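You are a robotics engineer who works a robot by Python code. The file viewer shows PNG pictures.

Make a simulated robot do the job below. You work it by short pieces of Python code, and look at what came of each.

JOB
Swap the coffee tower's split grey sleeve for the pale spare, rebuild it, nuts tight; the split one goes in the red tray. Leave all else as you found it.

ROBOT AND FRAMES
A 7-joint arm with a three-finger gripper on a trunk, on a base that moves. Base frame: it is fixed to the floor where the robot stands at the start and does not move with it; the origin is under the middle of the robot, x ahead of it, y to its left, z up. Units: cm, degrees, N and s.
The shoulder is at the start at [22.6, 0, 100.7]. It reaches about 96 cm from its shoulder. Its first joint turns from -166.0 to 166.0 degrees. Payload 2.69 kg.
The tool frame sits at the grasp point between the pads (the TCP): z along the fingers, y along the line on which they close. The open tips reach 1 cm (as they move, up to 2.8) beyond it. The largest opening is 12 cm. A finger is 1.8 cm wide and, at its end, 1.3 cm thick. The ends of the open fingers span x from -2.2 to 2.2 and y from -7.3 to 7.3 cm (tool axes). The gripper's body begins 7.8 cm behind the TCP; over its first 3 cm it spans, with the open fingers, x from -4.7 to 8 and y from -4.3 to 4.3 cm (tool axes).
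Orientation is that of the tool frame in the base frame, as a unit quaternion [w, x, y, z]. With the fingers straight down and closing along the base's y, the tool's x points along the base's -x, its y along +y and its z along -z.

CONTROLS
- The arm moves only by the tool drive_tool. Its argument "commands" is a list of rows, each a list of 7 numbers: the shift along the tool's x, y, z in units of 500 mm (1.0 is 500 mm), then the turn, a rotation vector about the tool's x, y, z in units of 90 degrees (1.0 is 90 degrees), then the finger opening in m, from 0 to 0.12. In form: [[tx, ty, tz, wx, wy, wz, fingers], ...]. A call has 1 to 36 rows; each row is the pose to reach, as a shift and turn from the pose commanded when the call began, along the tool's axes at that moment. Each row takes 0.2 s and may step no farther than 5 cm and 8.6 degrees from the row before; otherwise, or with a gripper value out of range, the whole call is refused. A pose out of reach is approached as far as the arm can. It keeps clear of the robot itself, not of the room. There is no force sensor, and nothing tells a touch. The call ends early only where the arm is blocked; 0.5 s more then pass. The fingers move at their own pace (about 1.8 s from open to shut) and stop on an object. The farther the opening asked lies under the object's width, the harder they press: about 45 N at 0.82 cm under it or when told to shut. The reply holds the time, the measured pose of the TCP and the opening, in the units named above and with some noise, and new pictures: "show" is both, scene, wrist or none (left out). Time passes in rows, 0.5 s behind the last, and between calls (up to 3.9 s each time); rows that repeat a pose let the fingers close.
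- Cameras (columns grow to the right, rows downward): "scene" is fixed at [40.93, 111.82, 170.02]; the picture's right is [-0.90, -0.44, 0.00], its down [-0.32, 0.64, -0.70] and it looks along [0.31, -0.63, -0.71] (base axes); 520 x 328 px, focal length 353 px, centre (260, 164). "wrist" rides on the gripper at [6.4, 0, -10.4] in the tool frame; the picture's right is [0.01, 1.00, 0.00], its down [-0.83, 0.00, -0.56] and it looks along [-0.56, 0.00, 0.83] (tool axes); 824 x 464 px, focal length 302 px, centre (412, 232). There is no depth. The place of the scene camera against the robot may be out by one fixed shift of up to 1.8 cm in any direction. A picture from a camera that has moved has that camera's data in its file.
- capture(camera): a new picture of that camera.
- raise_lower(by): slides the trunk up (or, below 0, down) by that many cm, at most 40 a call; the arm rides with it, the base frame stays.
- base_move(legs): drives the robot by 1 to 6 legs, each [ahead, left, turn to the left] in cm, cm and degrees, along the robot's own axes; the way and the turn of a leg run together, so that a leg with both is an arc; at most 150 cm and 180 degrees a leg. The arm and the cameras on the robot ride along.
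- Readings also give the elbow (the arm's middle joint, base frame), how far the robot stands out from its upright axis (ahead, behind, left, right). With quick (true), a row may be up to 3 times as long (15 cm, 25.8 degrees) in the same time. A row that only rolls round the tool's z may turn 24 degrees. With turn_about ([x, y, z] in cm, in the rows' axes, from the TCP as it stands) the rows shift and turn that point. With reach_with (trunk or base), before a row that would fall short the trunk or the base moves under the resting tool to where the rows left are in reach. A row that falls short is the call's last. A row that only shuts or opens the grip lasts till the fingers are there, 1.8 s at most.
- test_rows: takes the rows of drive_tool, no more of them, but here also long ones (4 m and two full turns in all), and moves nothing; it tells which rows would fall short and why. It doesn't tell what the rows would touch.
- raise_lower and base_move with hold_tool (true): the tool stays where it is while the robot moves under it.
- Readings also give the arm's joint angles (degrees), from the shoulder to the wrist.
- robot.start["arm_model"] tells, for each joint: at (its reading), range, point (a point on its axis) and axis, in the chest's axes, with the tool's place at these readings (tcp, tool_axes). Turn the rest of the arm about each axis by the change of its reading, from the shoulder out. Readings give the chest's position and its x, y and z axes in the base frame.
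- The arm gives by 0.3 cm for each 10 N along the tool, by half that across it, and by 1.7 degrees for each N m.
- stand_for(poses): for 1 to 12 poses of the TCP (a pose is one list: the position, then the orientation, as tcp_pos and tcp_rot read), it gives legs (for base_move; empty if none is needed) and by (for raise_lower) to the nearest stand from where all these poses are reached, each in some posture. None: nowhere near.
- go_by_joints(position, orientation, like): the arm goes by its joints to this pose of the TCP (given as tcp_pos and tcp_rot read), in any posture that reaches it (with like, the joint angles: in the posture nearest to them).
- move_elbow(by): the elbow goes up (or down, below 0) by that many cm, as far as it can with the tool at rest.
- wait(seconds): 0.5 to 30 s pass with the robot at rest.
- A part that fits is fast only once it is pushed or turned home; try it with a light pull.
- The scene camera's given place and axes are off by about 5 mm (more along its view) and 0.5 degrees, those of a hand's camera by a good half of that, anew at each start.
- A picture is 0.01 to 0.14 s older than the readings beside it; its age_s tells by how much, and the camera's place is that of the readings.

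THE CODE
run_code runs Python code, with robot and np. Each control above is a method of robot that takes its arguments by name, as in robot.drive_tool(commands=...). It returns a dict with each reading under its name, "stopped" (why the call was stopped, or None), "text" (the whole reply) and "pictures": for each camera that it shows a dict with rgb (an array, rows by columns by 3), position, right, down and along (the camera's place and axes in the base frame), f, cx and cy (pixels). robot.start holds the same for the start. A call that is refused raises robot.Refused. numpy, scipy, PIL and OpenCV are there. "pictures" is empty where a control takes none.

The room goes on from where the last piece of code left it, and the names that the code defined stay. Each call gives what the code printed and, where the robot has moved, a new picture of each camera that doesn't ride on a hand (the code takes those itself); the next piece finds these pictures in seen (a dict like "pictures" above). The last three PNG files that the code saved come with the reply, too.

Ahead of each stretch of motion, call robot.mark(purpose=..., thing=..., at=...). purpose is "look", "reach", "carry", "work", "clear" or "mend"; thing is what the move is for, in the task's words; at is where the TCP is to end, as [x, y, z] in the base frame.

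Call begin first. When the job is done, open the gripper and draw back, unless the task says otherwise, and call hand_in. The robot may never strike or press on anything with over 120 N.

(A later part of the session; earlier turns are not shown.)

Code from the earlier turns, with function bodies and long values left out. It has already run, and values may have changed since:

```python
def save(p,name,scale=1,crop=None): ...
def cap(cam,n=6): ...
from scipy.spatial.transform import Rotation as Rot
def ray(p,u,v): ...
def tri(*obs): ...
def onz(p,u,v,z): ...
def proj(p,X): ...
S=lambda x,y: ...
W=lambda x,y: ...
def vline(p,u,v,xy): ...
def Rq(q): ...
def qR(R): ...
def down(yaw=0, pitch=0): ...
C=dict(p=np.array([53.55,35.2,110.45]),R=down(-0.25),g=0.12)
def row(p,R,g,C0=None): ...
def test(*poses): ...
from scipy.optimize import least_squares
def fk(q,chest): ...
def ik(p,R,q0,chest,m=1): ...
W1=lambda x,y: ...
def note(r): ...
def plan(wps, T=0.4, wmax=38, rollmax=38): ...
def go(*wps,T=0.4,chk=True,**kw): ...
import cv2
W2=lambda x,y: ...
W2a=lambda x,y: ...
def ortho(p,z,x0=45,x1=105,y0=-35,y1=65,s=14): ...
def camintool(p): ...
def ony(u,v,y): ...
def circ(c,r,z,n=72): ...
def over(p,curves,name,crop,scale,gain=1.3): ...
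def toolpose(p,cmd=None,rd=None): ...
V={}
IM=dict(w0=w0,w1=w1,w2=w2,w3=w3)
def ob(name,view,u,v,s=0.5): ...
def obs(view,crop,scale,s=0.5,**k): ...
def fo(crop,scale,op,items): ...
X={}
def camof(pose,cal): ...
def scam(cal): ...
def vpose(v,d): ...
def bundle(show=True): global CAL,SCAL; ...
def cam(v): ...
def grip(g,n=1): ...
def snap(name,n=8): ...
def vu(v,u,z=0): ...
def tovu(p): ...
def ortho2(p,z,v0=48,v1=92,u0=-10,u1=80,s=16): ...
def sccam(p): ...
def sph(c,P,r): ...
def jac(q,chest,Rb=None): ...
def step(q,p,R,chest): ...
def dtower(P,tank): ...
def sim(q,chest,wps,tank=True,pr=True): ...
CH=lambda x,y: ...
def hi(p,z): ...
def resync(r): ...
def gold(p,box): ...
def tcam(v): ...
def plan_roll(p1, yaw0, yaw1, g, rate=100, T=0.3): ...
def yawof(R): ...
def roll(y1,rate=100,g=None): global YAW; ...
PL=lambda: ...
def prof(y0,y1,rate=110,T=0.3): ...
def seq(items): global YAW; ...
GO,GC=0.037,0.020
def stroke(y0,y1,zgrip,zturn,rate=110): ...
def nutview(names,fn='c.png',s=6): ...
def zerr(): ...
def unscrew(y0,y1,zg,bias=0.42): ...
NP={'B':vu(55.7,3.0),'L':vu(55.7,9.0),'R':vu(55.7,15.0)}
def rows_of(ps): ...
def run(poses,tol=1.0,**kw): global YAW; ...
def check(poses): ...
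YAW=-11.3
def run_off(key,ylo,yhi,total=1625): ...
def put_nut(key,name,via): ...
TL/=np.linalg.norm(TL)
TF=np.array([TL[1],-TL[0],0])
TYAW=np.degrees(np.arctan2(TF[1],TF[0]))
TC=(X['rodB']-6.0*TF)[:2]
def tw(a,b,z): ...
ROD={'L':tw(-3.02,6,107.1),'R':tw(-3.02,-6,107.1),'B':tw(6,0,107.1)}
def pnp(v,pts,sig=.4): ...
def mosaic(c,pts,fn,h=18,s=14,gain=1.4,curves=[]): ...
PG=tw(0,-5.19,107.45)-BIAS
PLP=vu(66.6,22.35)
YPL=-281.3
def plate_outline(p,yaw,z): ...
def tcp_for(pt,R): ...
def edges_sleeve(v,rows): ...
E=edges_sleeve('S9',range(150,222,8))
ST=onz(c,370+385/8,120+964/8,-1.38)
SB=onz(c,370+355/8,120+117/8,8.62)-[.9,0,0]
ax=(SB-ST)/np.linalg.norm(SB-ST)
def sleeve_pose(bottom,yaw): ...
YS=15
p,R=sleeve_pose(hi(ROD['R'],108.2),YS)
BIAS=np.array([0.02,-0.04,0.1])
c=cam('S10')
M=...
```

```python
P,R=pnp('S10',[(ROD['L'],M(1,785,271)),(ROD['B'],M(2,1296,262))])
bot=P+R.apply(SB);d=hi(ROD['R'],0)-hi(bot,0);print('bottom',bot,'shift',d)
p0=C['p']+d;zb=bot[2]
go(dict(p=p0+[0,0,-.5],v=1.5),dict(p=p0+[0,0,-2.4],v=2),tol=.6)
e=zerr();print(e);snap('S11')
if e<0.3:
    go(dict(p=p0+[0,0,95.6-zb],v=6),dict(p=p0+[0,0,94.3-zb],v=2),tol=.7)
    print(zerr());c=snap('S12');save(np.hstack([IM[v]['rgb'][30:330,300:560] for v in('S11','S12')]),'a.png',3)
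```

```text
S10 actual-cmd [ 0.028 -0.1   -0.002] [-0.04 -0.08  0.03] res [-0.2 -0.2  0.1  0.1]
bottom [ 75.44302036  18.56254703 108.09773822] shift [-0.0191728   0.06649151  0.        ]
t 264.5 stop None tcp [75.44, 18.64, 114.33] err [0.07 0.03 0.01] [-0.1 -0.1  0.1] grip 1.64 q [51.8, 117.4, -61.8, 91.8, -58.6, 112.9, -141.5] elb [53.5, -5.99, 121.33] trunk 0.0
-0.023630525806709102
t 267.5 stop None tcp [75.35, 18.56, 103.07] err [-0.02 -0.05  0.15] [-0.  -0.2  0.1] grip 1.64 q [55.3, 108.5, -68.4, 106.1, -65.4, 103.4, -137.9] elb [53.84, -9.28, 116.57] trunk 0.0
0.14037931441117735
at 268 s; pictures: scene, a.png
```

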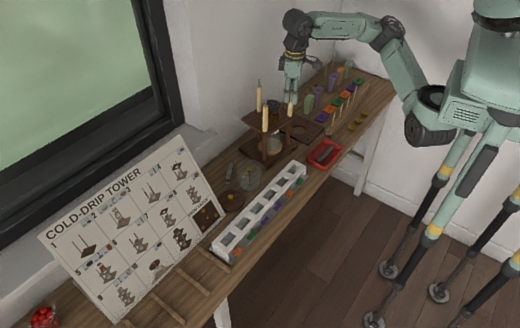

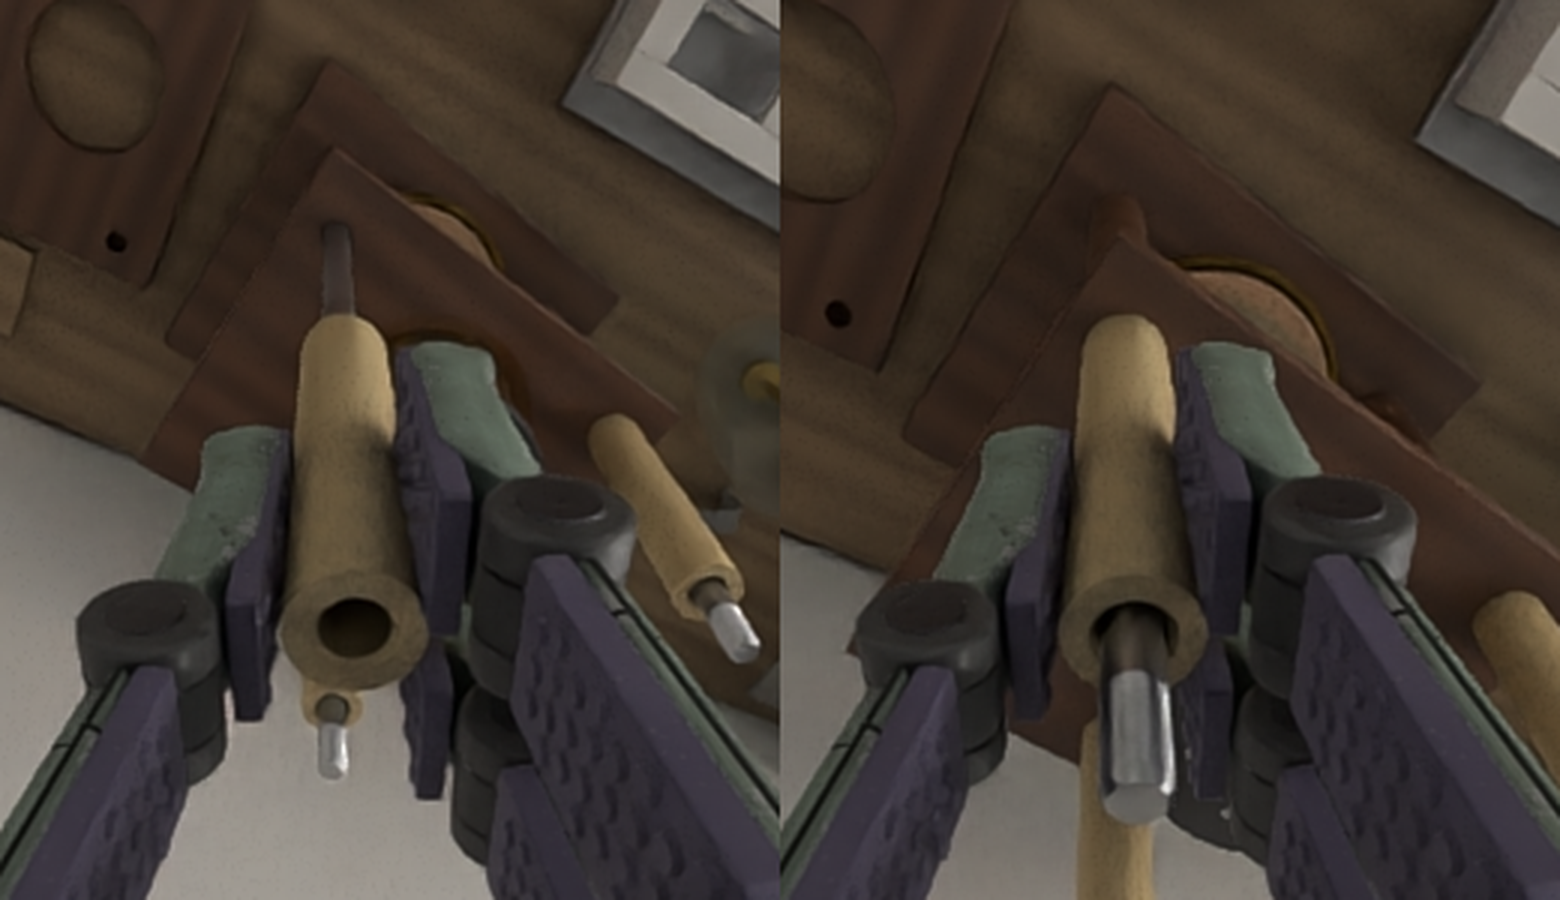

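```python
robot.mark(purpose='clear',thing="pale spare sleeve",at=list(hi(ROD['R'],111.5)))
grip(0.030)
go(dict(p=hi(C['p'],111.3),v=10))
c=snap('S13');over(c,[circ(ROD[k],.9,104.5) for k in 'BLR'],'a.png',(250,30,700,400),3)
robot.mark(purpose='reach',thing="top shelf",at=list(hi(PLP,82)))
go(dict(p=hi(vu(68,26),111.3),R=down(-60),w=42,g=0.056),dict(p=hi(PLP,105),R=down(-150),w=42),dict(p=hi(PLP,97),R=down(-215),w=42),dict(p=hi(PLP,87),R=down(YPL),w=42),dict(p=hi(PLP,84),v=5))
c=snap('Q0');R_=down(YPL);hc=PLP+R_.apply([0,-5.19,0])
over(c,[plate_outline(PLP,YPL,80.1),circ(hc,3,80.1)],'b.png',(100,0,700,400),2.4)
```

```text
t 268.3 stop None tcp [75.43, 18.56, 102.97] err [ 0.06 -0.05  0.05] [-0.  -0.2  0.1] grip 3.04 q [55.3, 108.4, -68.5, 106.2, -65.5, 103.3, -137.8] elb [53.81, -9.1, 116.13] trunk 0.0
t 270.0 stop None tcp [75.24, 18.63, 111.28] err [-0.13  0.02 -0.02] [-0.  -0.2  0.1] grip 3.04 q [53.0, 114.9, -63.2, 96.5, -59.9, 110.1, -140.2] elb [53.74, -6.8, 120.2] trunk 0.0
t 274.6 stop None tcp [69.56, 9.02, 104.96] err [-0.18  0.07  0.03] [-0.1 -0.  -0. ] grip 5.65 q [76.2, 115.0, -66.0, 112.8, -57.4, 100.3, 14.1] elb [42.62, -13.28, 120.1] trunk 0.0
t 279.0 stop None tcp [69.68, 8.85, 84.03] err [-0.01 -0.02  0.03] [-0.1  0.1  0.2] grip 5.65 q [75.3, 106.6, -91.9, 126.4, -77.5, 79.0, 150.2] elb [43.62, -15.29, 114.0] trunk 0.0
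at 279 s; pictures: scene, a.png, b.png
```

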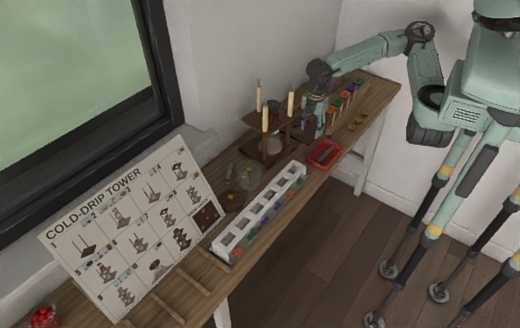

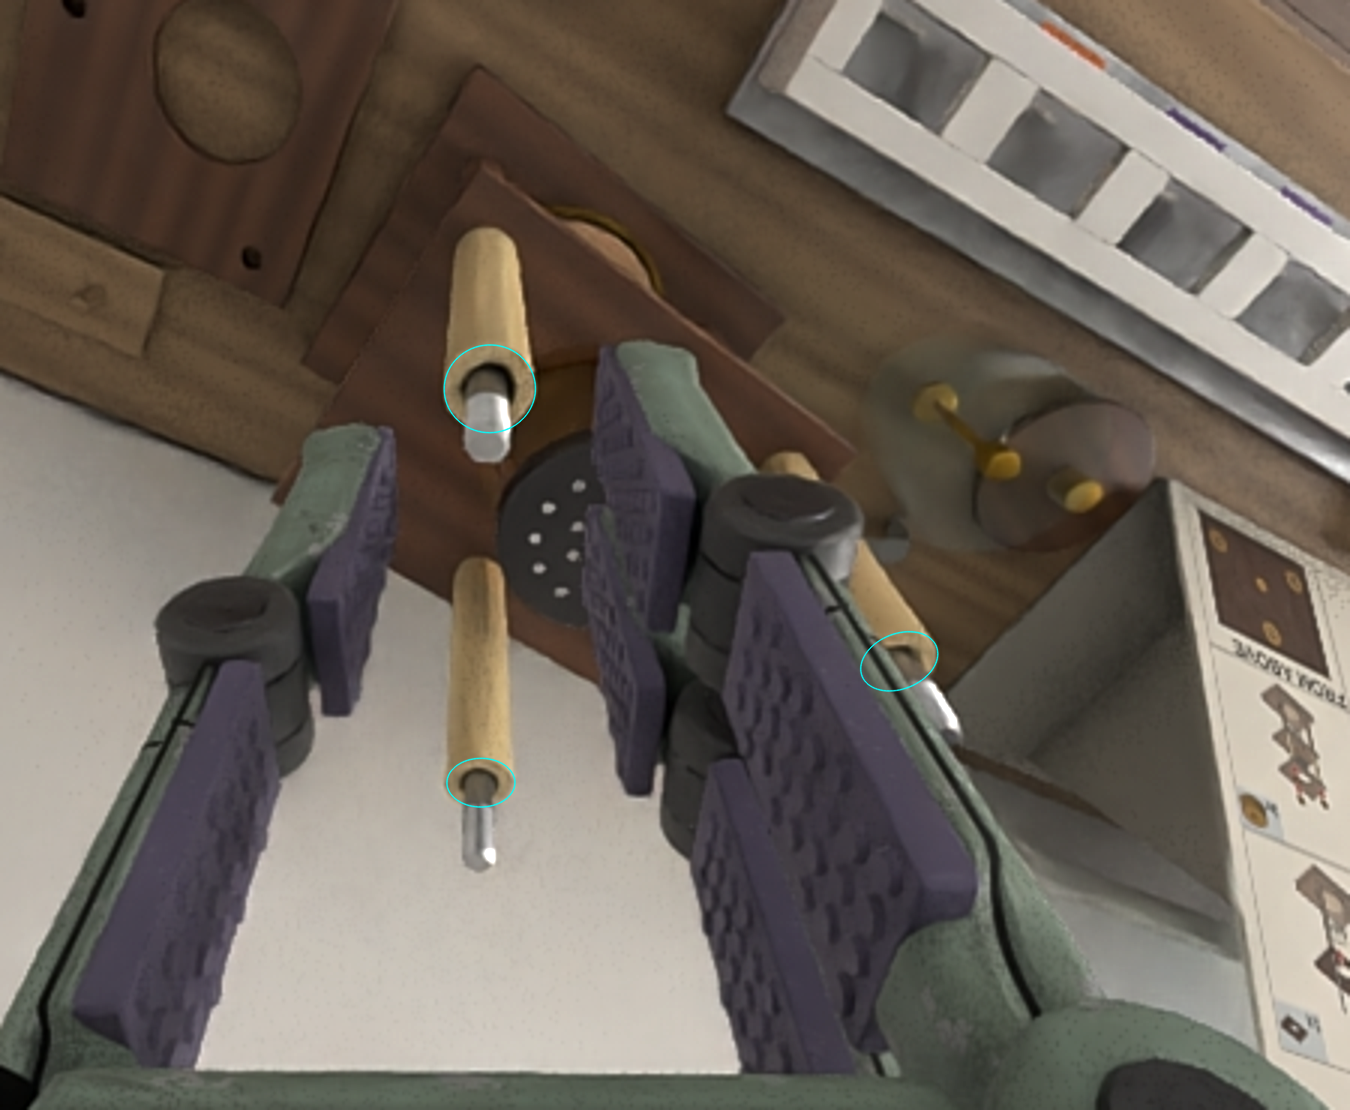

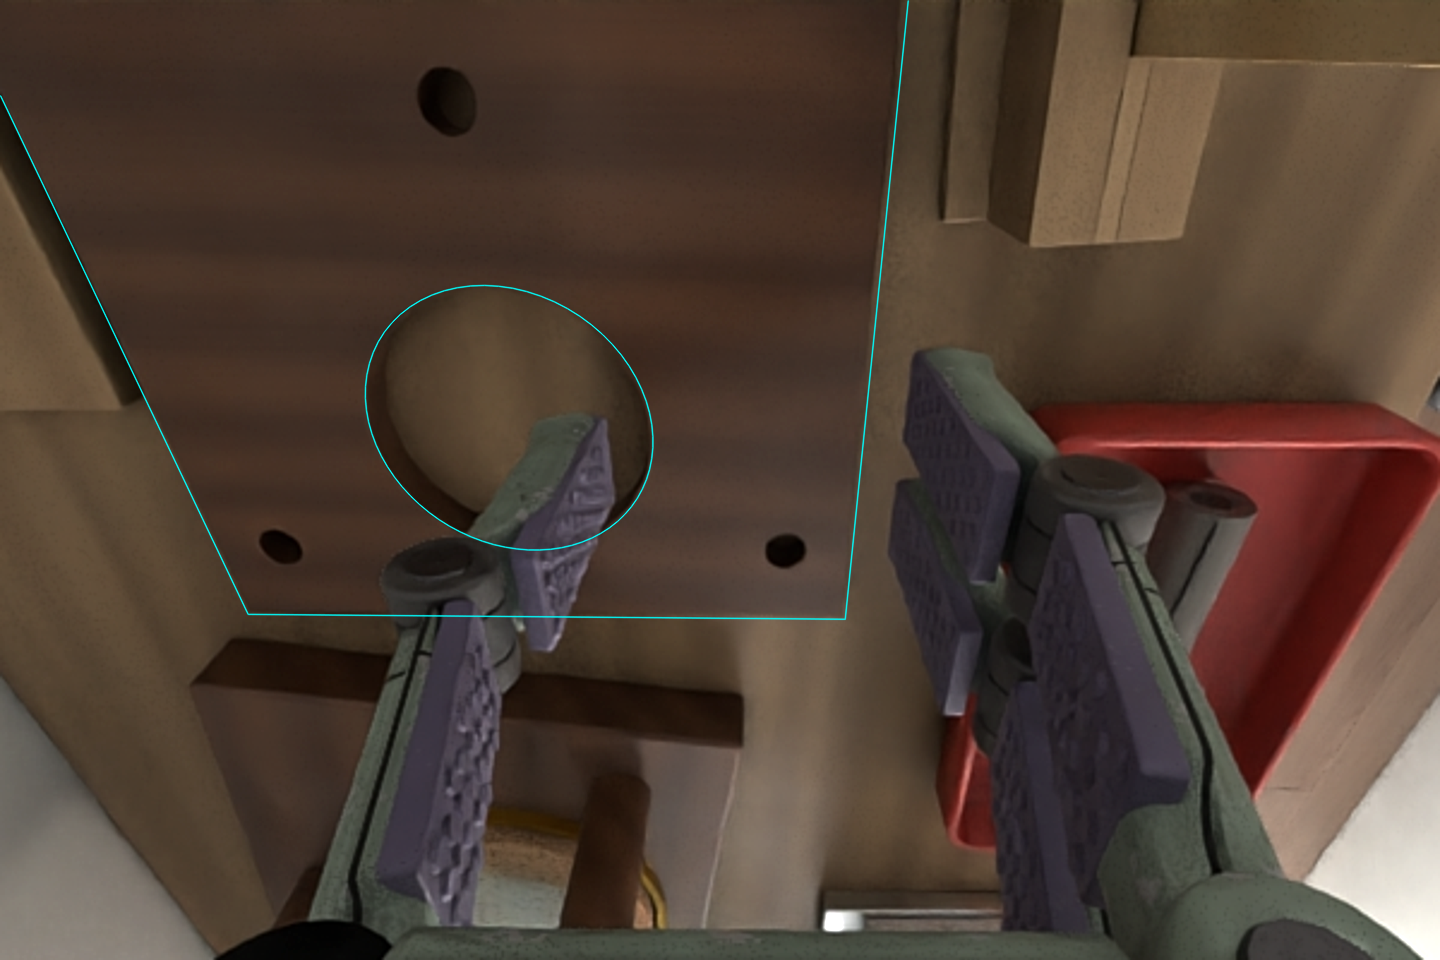

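```python
go(dict(p=hi(PLP,82.05),v=3))
grip(0.038)
robot.mark(purpose='carry',thing="top shelf",at=list(PG))
go(dict(p=hi(PLP,85),v=5),dict(p=hi(PLP,112.3),v=15),dict(p=PG+[0,0,5],R=down(TYAW-180),w=36),dict(p=PG+[0,0,3.3],v=3))
c=snap('Q1',20);over(c,[circ(ROD[k],.31,107.1) for k in 'BLR'],'a.png',(100,0,700,400),2.4)
def holes(v):
    a=IM[v]['rgb'].astype(float).sum(2);return a
ims=[]
for v in('P2','P3','Q1'):
    ims.append(np.hstack([np.clip(IM[v]['rgb'][y-22:y+22,x-22:x+22]*2.2,0,255).astype(np.uint8) for x,y in[(264,42),(195,249),(429,250)]]))
save(np.vstack(ims),'b.png',9)
```

```text
t 280.4 stop None tcp [69.74, 8.9, 82.04] err [ 0.05  0.03 -0.01] [-0.1  0.2  0.2] grip 5.65 q [74.7, 105.4, -94.6, 126.7, -80.1, 77.4, 150.9] elb [44.21, -15.82, 113.14] trunk 0.0
t 281.6 stop None tcp [69.74, 8.91, 82.05] err [ 0.05  0.04 -0.  ] [-0.2  0.1 -0.3] grip 4.47 q [74.7, 105.5, -94.6, 126.7, -80.1, 77.4, 151.4] elb [44.21, -15.82, 113.14] trunk 0.0
t 287.7 stop None tcp [78.59, 18.34, 110.73] err [ 0.03 -0.1   0.  ] [ 0.2 -0.  -0.2] grip 4.47 q [48.9, 114.2, -66.2, 90.4, -63.5, 111.3, 71.1] elb [55.7, -5.46, 119.68] trunk 0.0
at 288 s; pictures: scene, a.png, b.png
```

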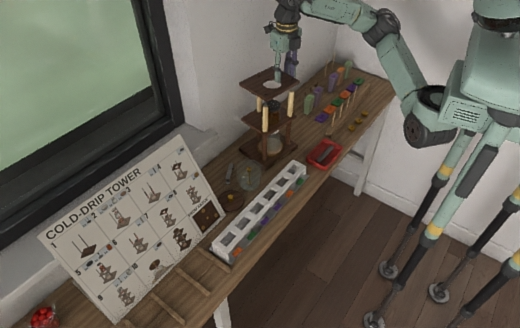

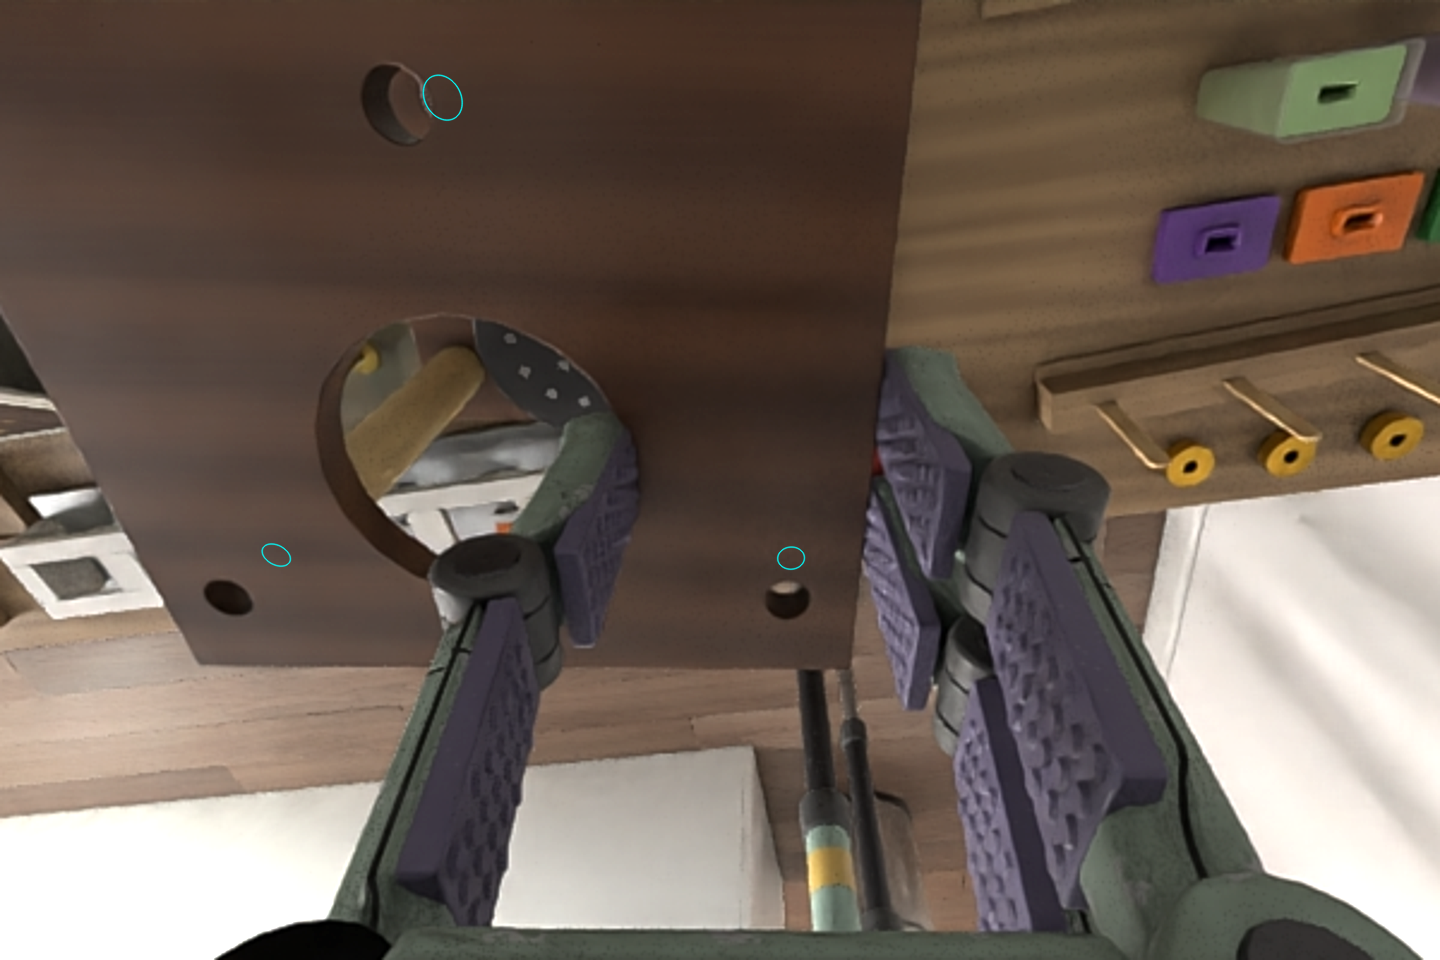

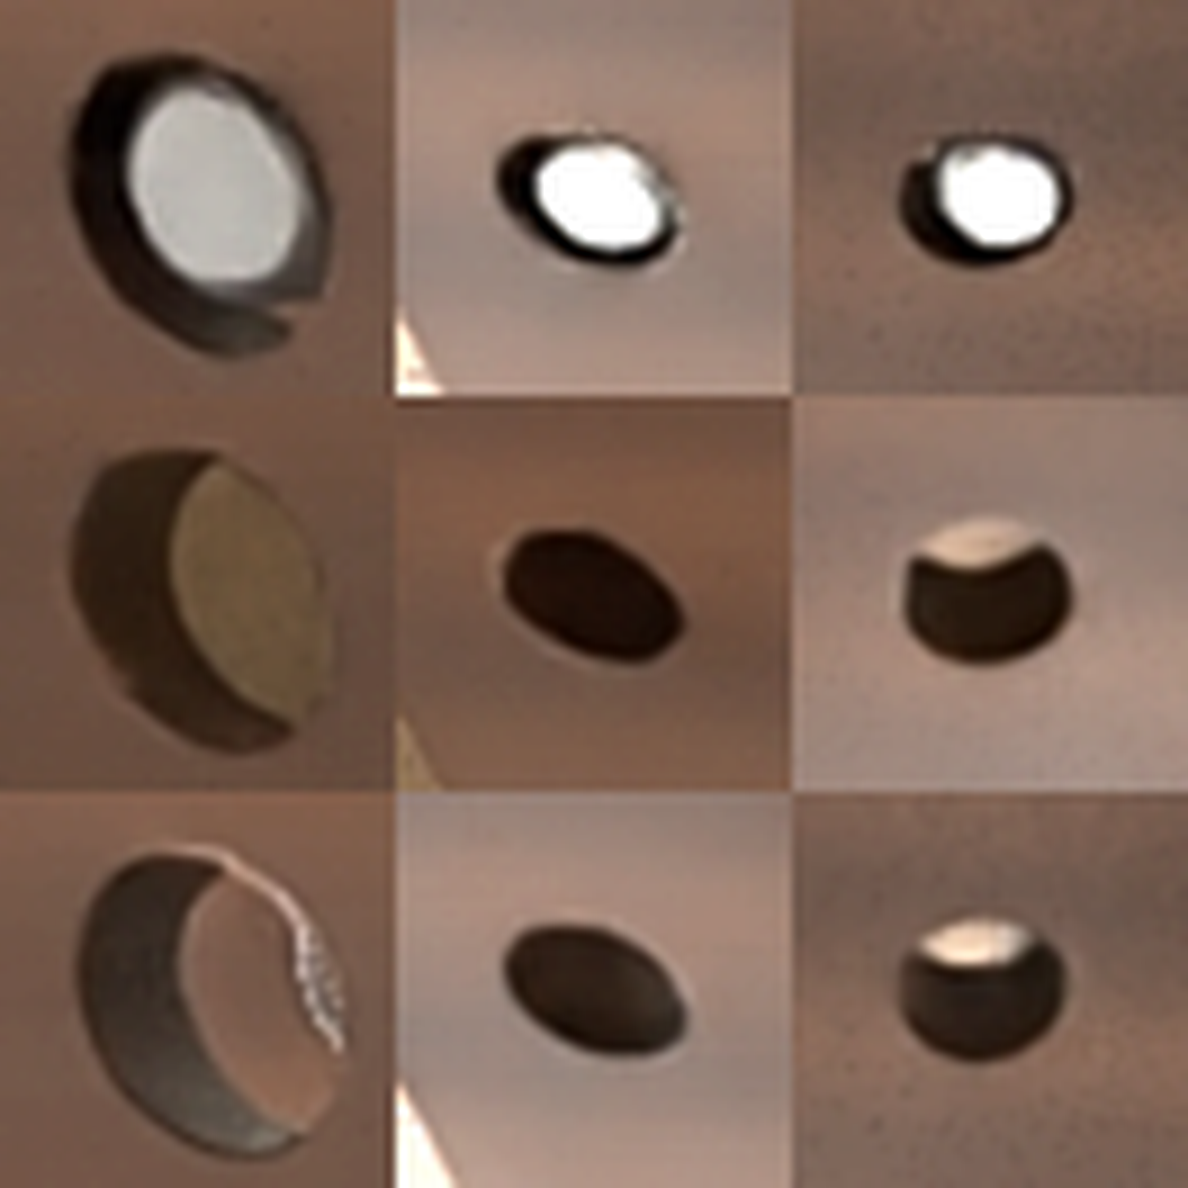

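```python
def gray(v): return cv2.GaussianBlur(cv2.cvtColor(IM[v]['rgb'],cv2.COLOR_RGB2GRAY).astype(np.float32),(0,0),.7)
def match(va,vb,uv,z,h=7,sr=5):
    ca,cb=cam(va),cam(vb);o,d=ray(ca,*uv);P=o+d*(z-o[2])/d[2]
    # warp a's patch into b's view through the level plane at z
    ub=proj(cb,P);g=np.arange(-h,h+1);U,Wv=np.meshgrid(np.round(ub[0])+g+.5,np.round(ub[1])+g+.5)
    D=cb['along']+np.multiply.outer((U-412)/301.8,cb['right'])+np.multiply.outer((Wv-232)/301.8,cb['down'])
    Q=cb['position']+D*((z-cb['position'][2])/D[...,2])[...,None];ua=proj(ca,Q.reshape(-1,3)).reshape(*U.shape,2).astype(np.float32)-.5
    T=cv2.remap(gray(va),ua[...,0],ua[...,1],cv2.INTER_CUBIC);x,y=int(np.round(ub[0])),int(np.round(ub[1]))
    S_=cv2.matchTemplate(gray(vb)[y-h-sr:y+h+sr+1,x-h-sr:x+h+sr+1],T,cv2.TM_CCOEFF_NORMED)
    j,i=np.unravel_index(S_.argmax(),S_.shape)
    if min(i,j)==0 or max(i,j)==2*sr: return None
    dx=(S_[j,i-1]-S_[j,i+1])/(2*(S_[j,i-1]-2*S_[j,i]+S_[j,i+1]));dy=(S_[j-1,i]-S_[j+1,i])/(2*(S_[j-1,i]-2*S_[j,i]+S_[j+1,i]))
    return P,ub+[i-sr+dx,j-sr+dy],S_.max(),np.array([i-sr+dx,j-sr+dy])
F=lambda x,y:(100+x/2.4,y/2.4)
P_,e=tri((cam('P0'),*F(555,373)),(cam('P2'),*F(547,385)),(cam('P1'),*F(533,409)));print('dot?',P_,e)
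feats=[(F(1218,243),79.8,7),(F(1357,222),79.8,7),(F(1337,94),86.3,8),(F(1188,469),80.4,7),(F(1393,441),80.4,7),(F(1035,372),80,6),(F(748,750),0,7),(F(830,872),40,9),(F(55,595),83.8,9),(F(455,360),95,6),(F(514,379),102,3),(F(542,402),102,3),(F(555,373),102,3),(F(534,345),102,3)]
pts=[]
for uv,z,h in feats:
    m=match('P0','Q1',uv,z,h,4)
    if m: print(np.round(uv),z,round(float(m[2]),2),m[3].round(2))
    if m and m[2]>.8: pts.append((m[0],m[1]))
save(np.hstack([IM[v]['rgb'][105:245,225:385] for v in('P0','P2','Q1')]),'a.png',3.3)
```

```text
dot? [ 79.74  23.85 100.61] [0.01, 0.01, 0.01]
[608. 101.] 79.8 0.94 [ 1.31 -0.23]
[665.  92.] 79.8 0.93 [ 2.44 -0.52]
[657.  39.] 86.3 0.97 [ 1.98 -0.75]
[595. 195.] 80.4 0.96 [1.4  0.19]
[680. 184.] 80.4 0.97 [2.04 0.14]
[531. 155.] 80 0.95 [ 1.75 -0.21]
[412. 312.] 0 1.0 [0.94 0.07]
[446. 363.] 40 0.98 [ 0.66 -1.  ]
[123. 248.] 83.8 1.0 [1.04 0.08]
[290. 150.] 95 0.71 [1.42 0.51]
[314. 158.] 102 0.95 [0.22 0.73]
[326. 168.] 102 0.94 [0.19 0.41]
[331. 155.] 102 0.86 [0.15 0.12]
at 288 s; pictures: a.png
```

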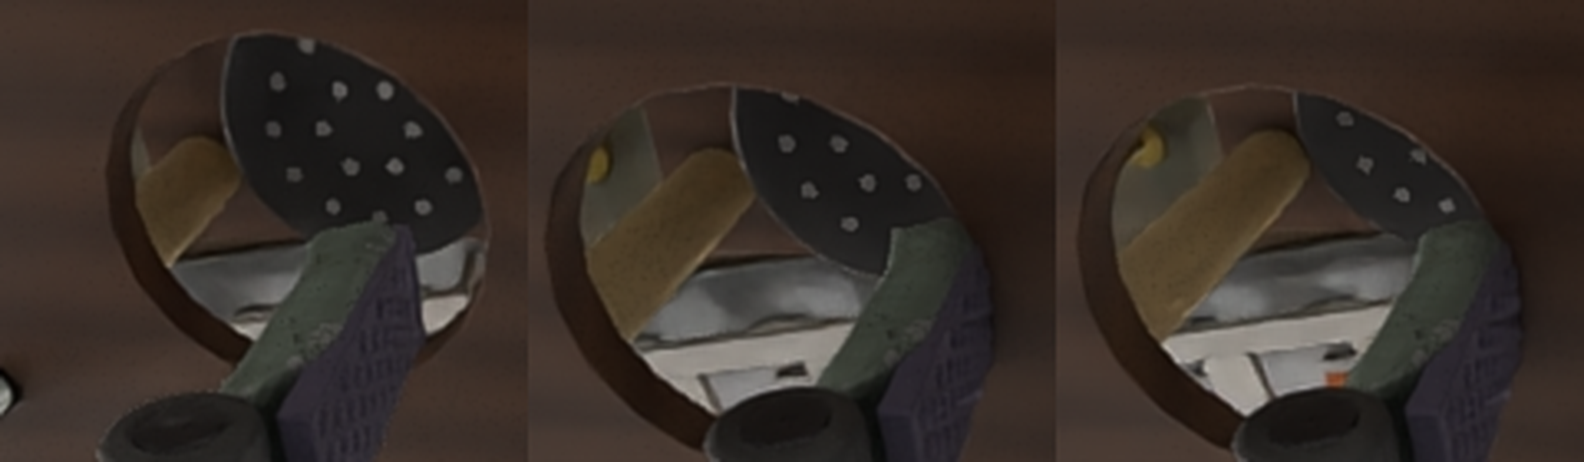

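```python
feats=[(uv,(100.6 if z==102 else z),h) for uv,z,h in feats]
def solve(v):
    pts=[]
    for uv,z,h in feats:
        m=match('P0',v,uv,z,h,4)
        if m and m[2]>.8: pts.append((m[0],m[1]))
    return pnp(v,pts,.3)
HP={'P3':[(264-22+203/9,42-22+(602-396)/9),(195-22+(593-396)/9,249-22+(595-396)/9),(429-22+(989-792)/9,250-22+(590-396)/9)],
    'Q1':[(264-22+210/9,42-22+(1003-792)/9),(195-22+(596-396)/9,249-22+(989-792)/9),(429-22+(984-792)/9,250-22+(988-792)/9)]}
def holes_in_tool(v):
    c=tcam(v);Hm=np.array([[6.0,0],[-3.02,-6],[-3.02,6]])
    def f(x):
        P=Rot.from_rotvec(np.radians([x[3],x[4],x[5]])).apply(np.c_[Hm,np.zeros(3)])+x[:3]
        f.P=P;return np.r_[(proj(c,P)-np.array(HP[v])).ravel()/.3,x[3]/.3,x[4]/.3]
    s=least_squares(f,[0,-5.19,2,0,0,0]);f(s.x);print(v,s.x.round(2),(s.fun[:6]*.3).round(1));return f.P
for ref,hv in(('P2','P3'),('Q1','Q1')):
    Ht=holes_in_tool(hv);P,R=solve(ref)
    Hw=P+R.apply(Ht);print(ref,[(np.round([(Hw[i]-ROD[k])@TF,(Hw[i]-ROD[k])@TL,Hw[i][2]],2)) for i,k in enumerate('BLR')])
```

```text
P3 [-0.04 -5.25  1.99  0.31  0.13 -0.1 ] [ 0.  -0.3  0.3  0.2 -0.4  0.2]
P2 actual-cmd [-0.056 -0.015 -1.712] [-0.29  0.06 -0.09] res [ 0.4 -0.2 -0.3  0.1 -0.1  0.2  0.3 -0.1  0.1  0.1 -0.1  0.3  0.   0.3
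 -0.4 -1.1 -0.2  0.4  1.7  0.7 -0.4 -0.2 -0.4 -0.2 -0.2 -0.1 -0.3 -0.4]
P2 [array([-9.0000e-02,  7.0000e-02,  1.0702e+02]), array([-9.0000e-02,  7.0000e-02,  1.0699e+02]), array([-9.0000e-02,  7.0000e-02,  1.0699e+02])]
Q1 [-0.07 -5.26  2.03  0.25  0.04  0.01] [ 0.  -0.1  0.2  0.1 -0.2  0.1]
Q1 actual-cmd [ 0.02  -0.002 -0.118] [ 0.32  0.05 -0.18] res [ 0.3 -0.2 -0.4  0.   0.2  0.   0.  -0.2 -0.1 -0.2 -0.6  0.1 -0.1 -0.4
  0.1  0.8  0.  -0.2  0.  -0.2  0.   0.1  0.1  0.3]
Q1 [array([-4.0000e-02,  1.2000e-01,  1.0859e+02]), array([-2.0000e-02,  1.5000e-01,  1.0867e+02]), array([-6.0000e-02,  1.5000e-01,  1.0856e+02])]
at 288 s; pictures: none, as the robot has not moved
```

```python
p0=C['p']+0.04*TF-0.13*TL
go(dict(p=p0+[0,0,-.2],v=1),dict(p=p0+[0,0,-1.3],v=1.5),tol=.6)
e=zerr();print(e);c=snap('Q2',12);save(c,'a.png',2.4,(100,0,700,400))
```

```text
t 289.4 stop None tcp [78.52, 18.3, 109.55] err [-0.03 -0.    0.12] [ 0.1 -0.  -0.2] grip 4.47 q [49.5, 113.2, -66.8, 92.1, -64.1, 110.3, 71.4] elb [55.56, -5.93, 119.03] trunk 0.0
0.10900189010044414
at 289 s; pictures: scene, a.png
```

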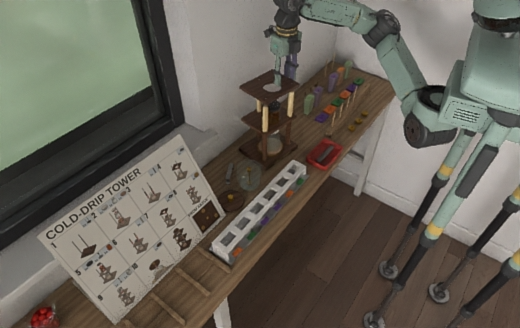

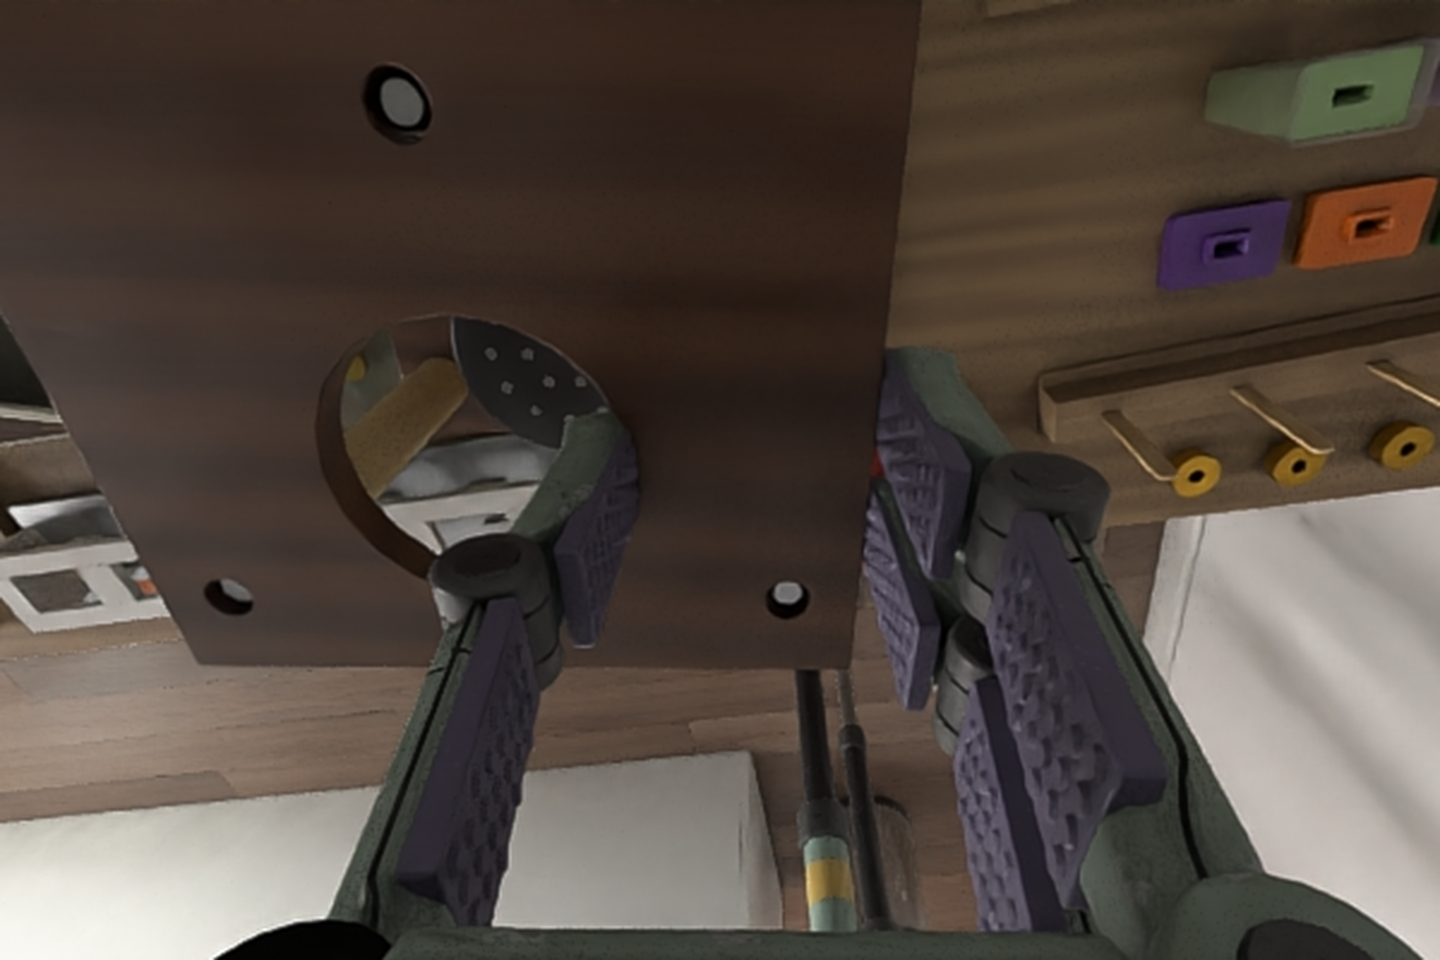

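```python
go(dict(p=hi(p0,107.9),v=2.5),dict(p=hi(p0,107.25),v=1.5),tol=.7)
print(zerr());snap('Q3')
robot.mark(purpose='clear',thing="top shelf",at=list(hi(p0,111.5)))
grip(0.056)
go(dict(p=hi(p0,111.3),v=7))
c=snap('Q4');over(c,PL()+[circ(ROD[k],.47,105.5) for k in 'BLR'],'a.png',(100,0,700,400),2.4)
def to_nut(key,name):
    robot.mark(purpose='reach',thing=name,at=list(hi(NP[key],82.15)))
    y0=YAW;dy=-11.3-y0
    go(dict(p=hi(vu(60,22),109),R=down(y0+dy*.42),w=42,g=0.042,v=20),dict(p=hi(NP[key],96),R=down(y0+dy*.85),w=42,v=22),dict(p=hi(NP[key],88),R=down(-11.3),w=42,v=14),dict(p=hi(NP[key],84.5),v=8))
    return snap('N'+key)
def nut_centre(c,P,z):
    # centre of the dark bore in the nut's top face
    u,v=proj(c,hi(P,z));x0,y0=int(u)-14,int(v)-14;a=c['rgb'][y0:y0+29,x0:x0+29].astype(float)[...,0]
    w=np.clip((np.percentile(a,75)*.6-a),0,None);w=np.minimum(w,w.max()*.5);ys,xs=np.indices(w.shape)
    return onz(c,x0+(w*xs).sum()/w.sum()+.5,y0+(w*ys).sum()/w.sum()+.5,z)
c=to_nut('B',"rear nut")
for k in NP: print(k,NP[k].round(2),nut_centre(c,NP[k],80.35))
over(c,[circ(NP[k],1.4,80.35) for k in NP],'b.png',(200,80,620,300),3.5)
```

```text
t 291.1 stop None tcp [78.57, 18.25, 107.55] err [ 0.02 -0.05  0.3 ] [ 0.1 -0.1 -0.2] grip 4.47 q [50.2, 111.8, -67.9, 94.4, -65.2, 108.6, 71.9] elb [55.41, -6.69, 118.02] trunk 0.0
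0.30005822262154425
t 291.9 stop None tcp [78.6, 18.23, 107.31] err [ 0.05 -0.07  0.06] [ 0.1 -0.  -0.2] grip 5.63 q [50.3, 111.6, -68.0, 94.8, -65.3, 108.4, 72.1] elb [55.41, -6.7, 118.06] trunk 0.0
t 293.2 stop None tcp [78.56, 18.23, 111.36] err [ 0.01 -0.07  0.06] [ 0.1 -0.1 -0.2] grip 5.63 q [48.9, 115.0, -66.1, 89.6, -63.1, 111.6, 70.6] elb [54.95, -5.27, 119.94] trunk 0.0
t 298.9 stop None tcp [55.16, -7.99, 84.49] err [-0.05 -0.02 -0.01] [-0.1  0.  -0.2] grip 4.23 q [113.9, 90.7, -82.6, 134.7, -84.5, 94.8, -147.9] elb [20.57, -17.15, 104.4] trunk 0.0
B [55.21 -7.97  0.  ] [55.15 -8.02 80.35]
L [56.38 -2.09  0.  ] [56.67 -2.14 80.35]
R [ 54.23 -13.9    0.  ] [ 54.29 -14.02  80.35]
at 299 s; pictures: scene, a.png, b.png
```

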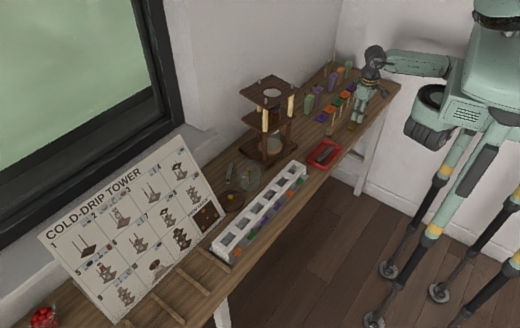

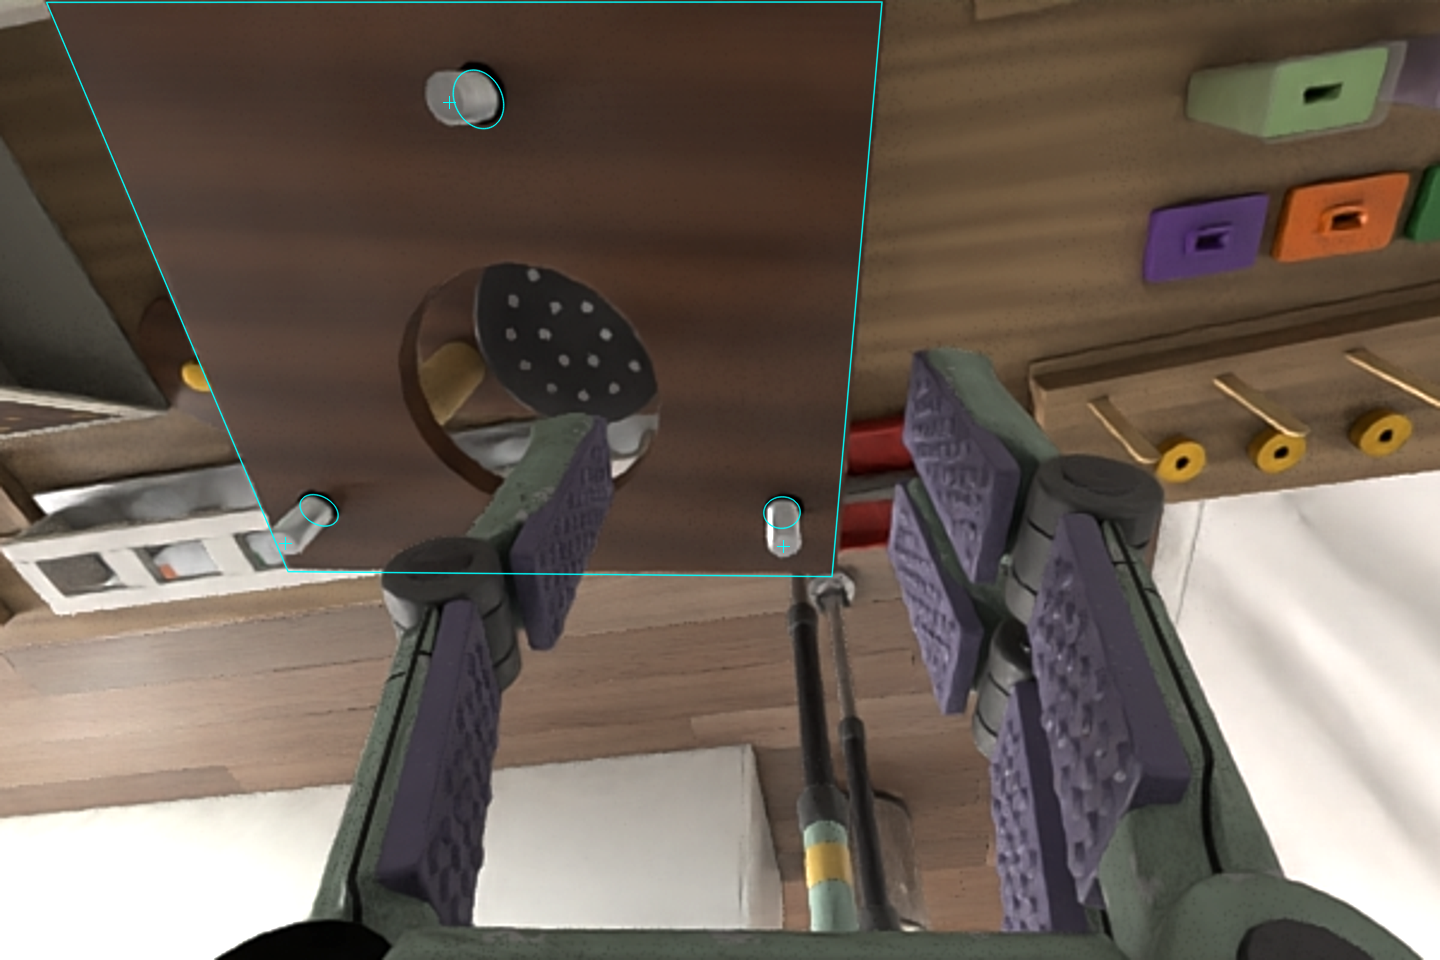

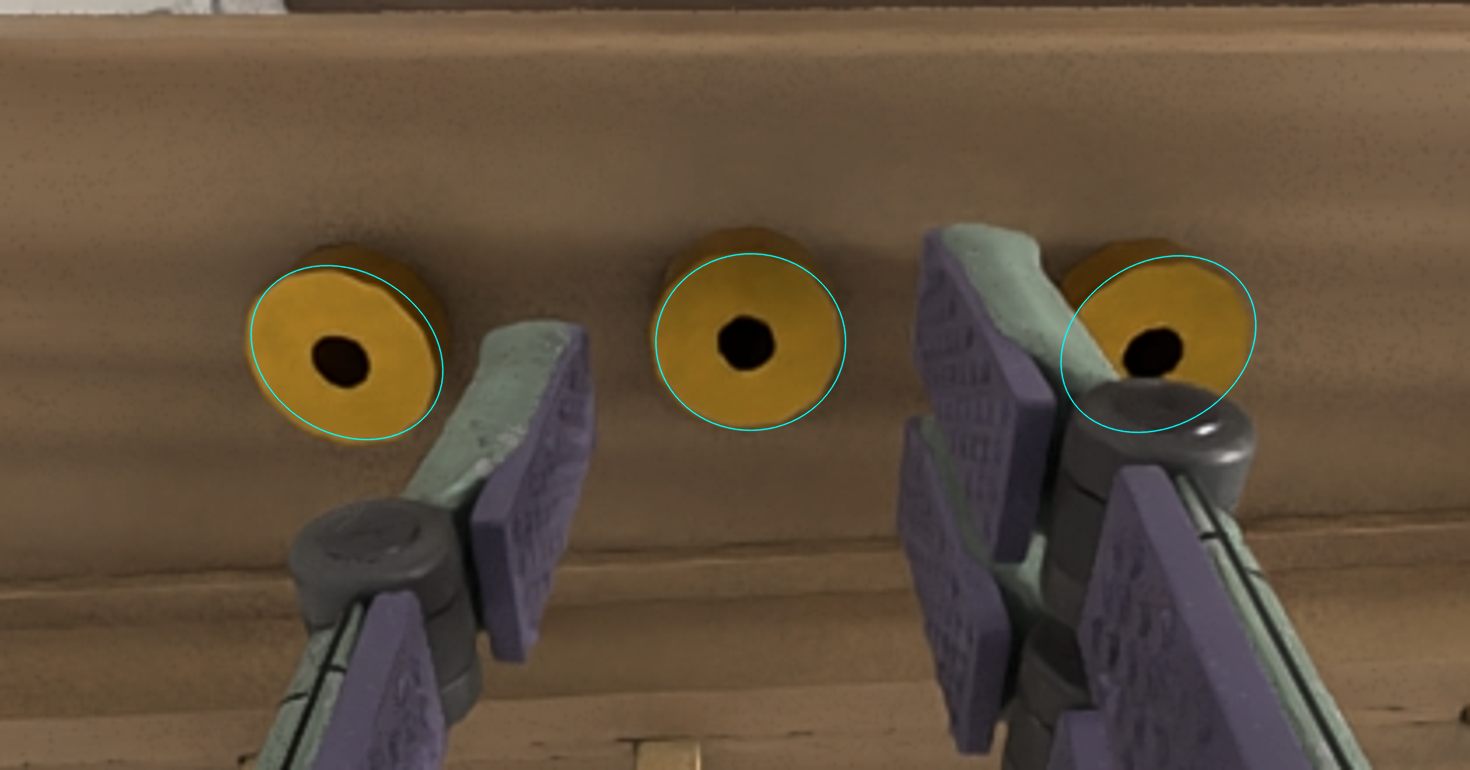

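```python
def fetch(key,name,yaw,c):
    P=nut_centre(c,NP[key],80.35);b=V['N'+key][0]-C['p'];print('nut',P,'bias',b.round(2))
    go(dict(p=hi(P-b,82.27-b[2]),v=3,g=0.038))
    grip(GC);snap('G'+key)
    robot.mark(purpose='carry',thing=name,at=list(hi(ROD[key],109.2)))
    go(dict(p=hi(C['p'],86),v=8),dict(p=hi(C['p'],97),v=20),dict(p=hi(vu(62,24),112),R=down(yaw*.5),v=22),dict(p=hi(ROD[key],112.5),R=down(yaw),v=16),dict(p=hi(ROD[key],110.9),v=4))
    return snap('H'+key,16)
c=fetch('B',"rear nut",30,cam('NB'))
over(c,PL()+[circ(TC,3,105.5)]+[circ(ROD[k],.31,107.1) for k in 'BLR'],'a.png',(100,0,700,400),2.4)
nutview(['n4','GB','HB'],'b.png')
```

```text
nut [55.15 -8.02 80.35] bias [-0.05  0.01 -0.03]
t 300.5 stop None tcp [55.31, -8.02, 82.26] err [ 0.11  0.01 -0.04] [ 0.   0.  -0.2] grip 3.83 q [114.0, 89.3, -86.1, 134.9, -87.9, 93.3, -148.0] elb [20.74, -17.34, 103.93] trunk 0.0
t 301.7 stop None tcp [55.32, -8.02, 82.25] err [ 0.12  0.01 -0.05] [ 0.   0.  -0.2] grip 2.59 q [114.0, 89.3, -86.1, 134.9, -87.9, 93.3, -148.0] elb [20.42, -17.24, 103.63] trunk 0.0
t 306.8 stop None tcp [85.89, 21.3, 110.87] err [-0.04  0.03 -0.03] [0.1 0.3 0.1] grip 2.59 q [36.1, 116.1, -74.8, 72.6, -68.0, 110.9, -166.4] elb [59.75, 0.58, 119.75] trunk 0.0
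at 307 s; pictures: scene, a.png, b.png
```

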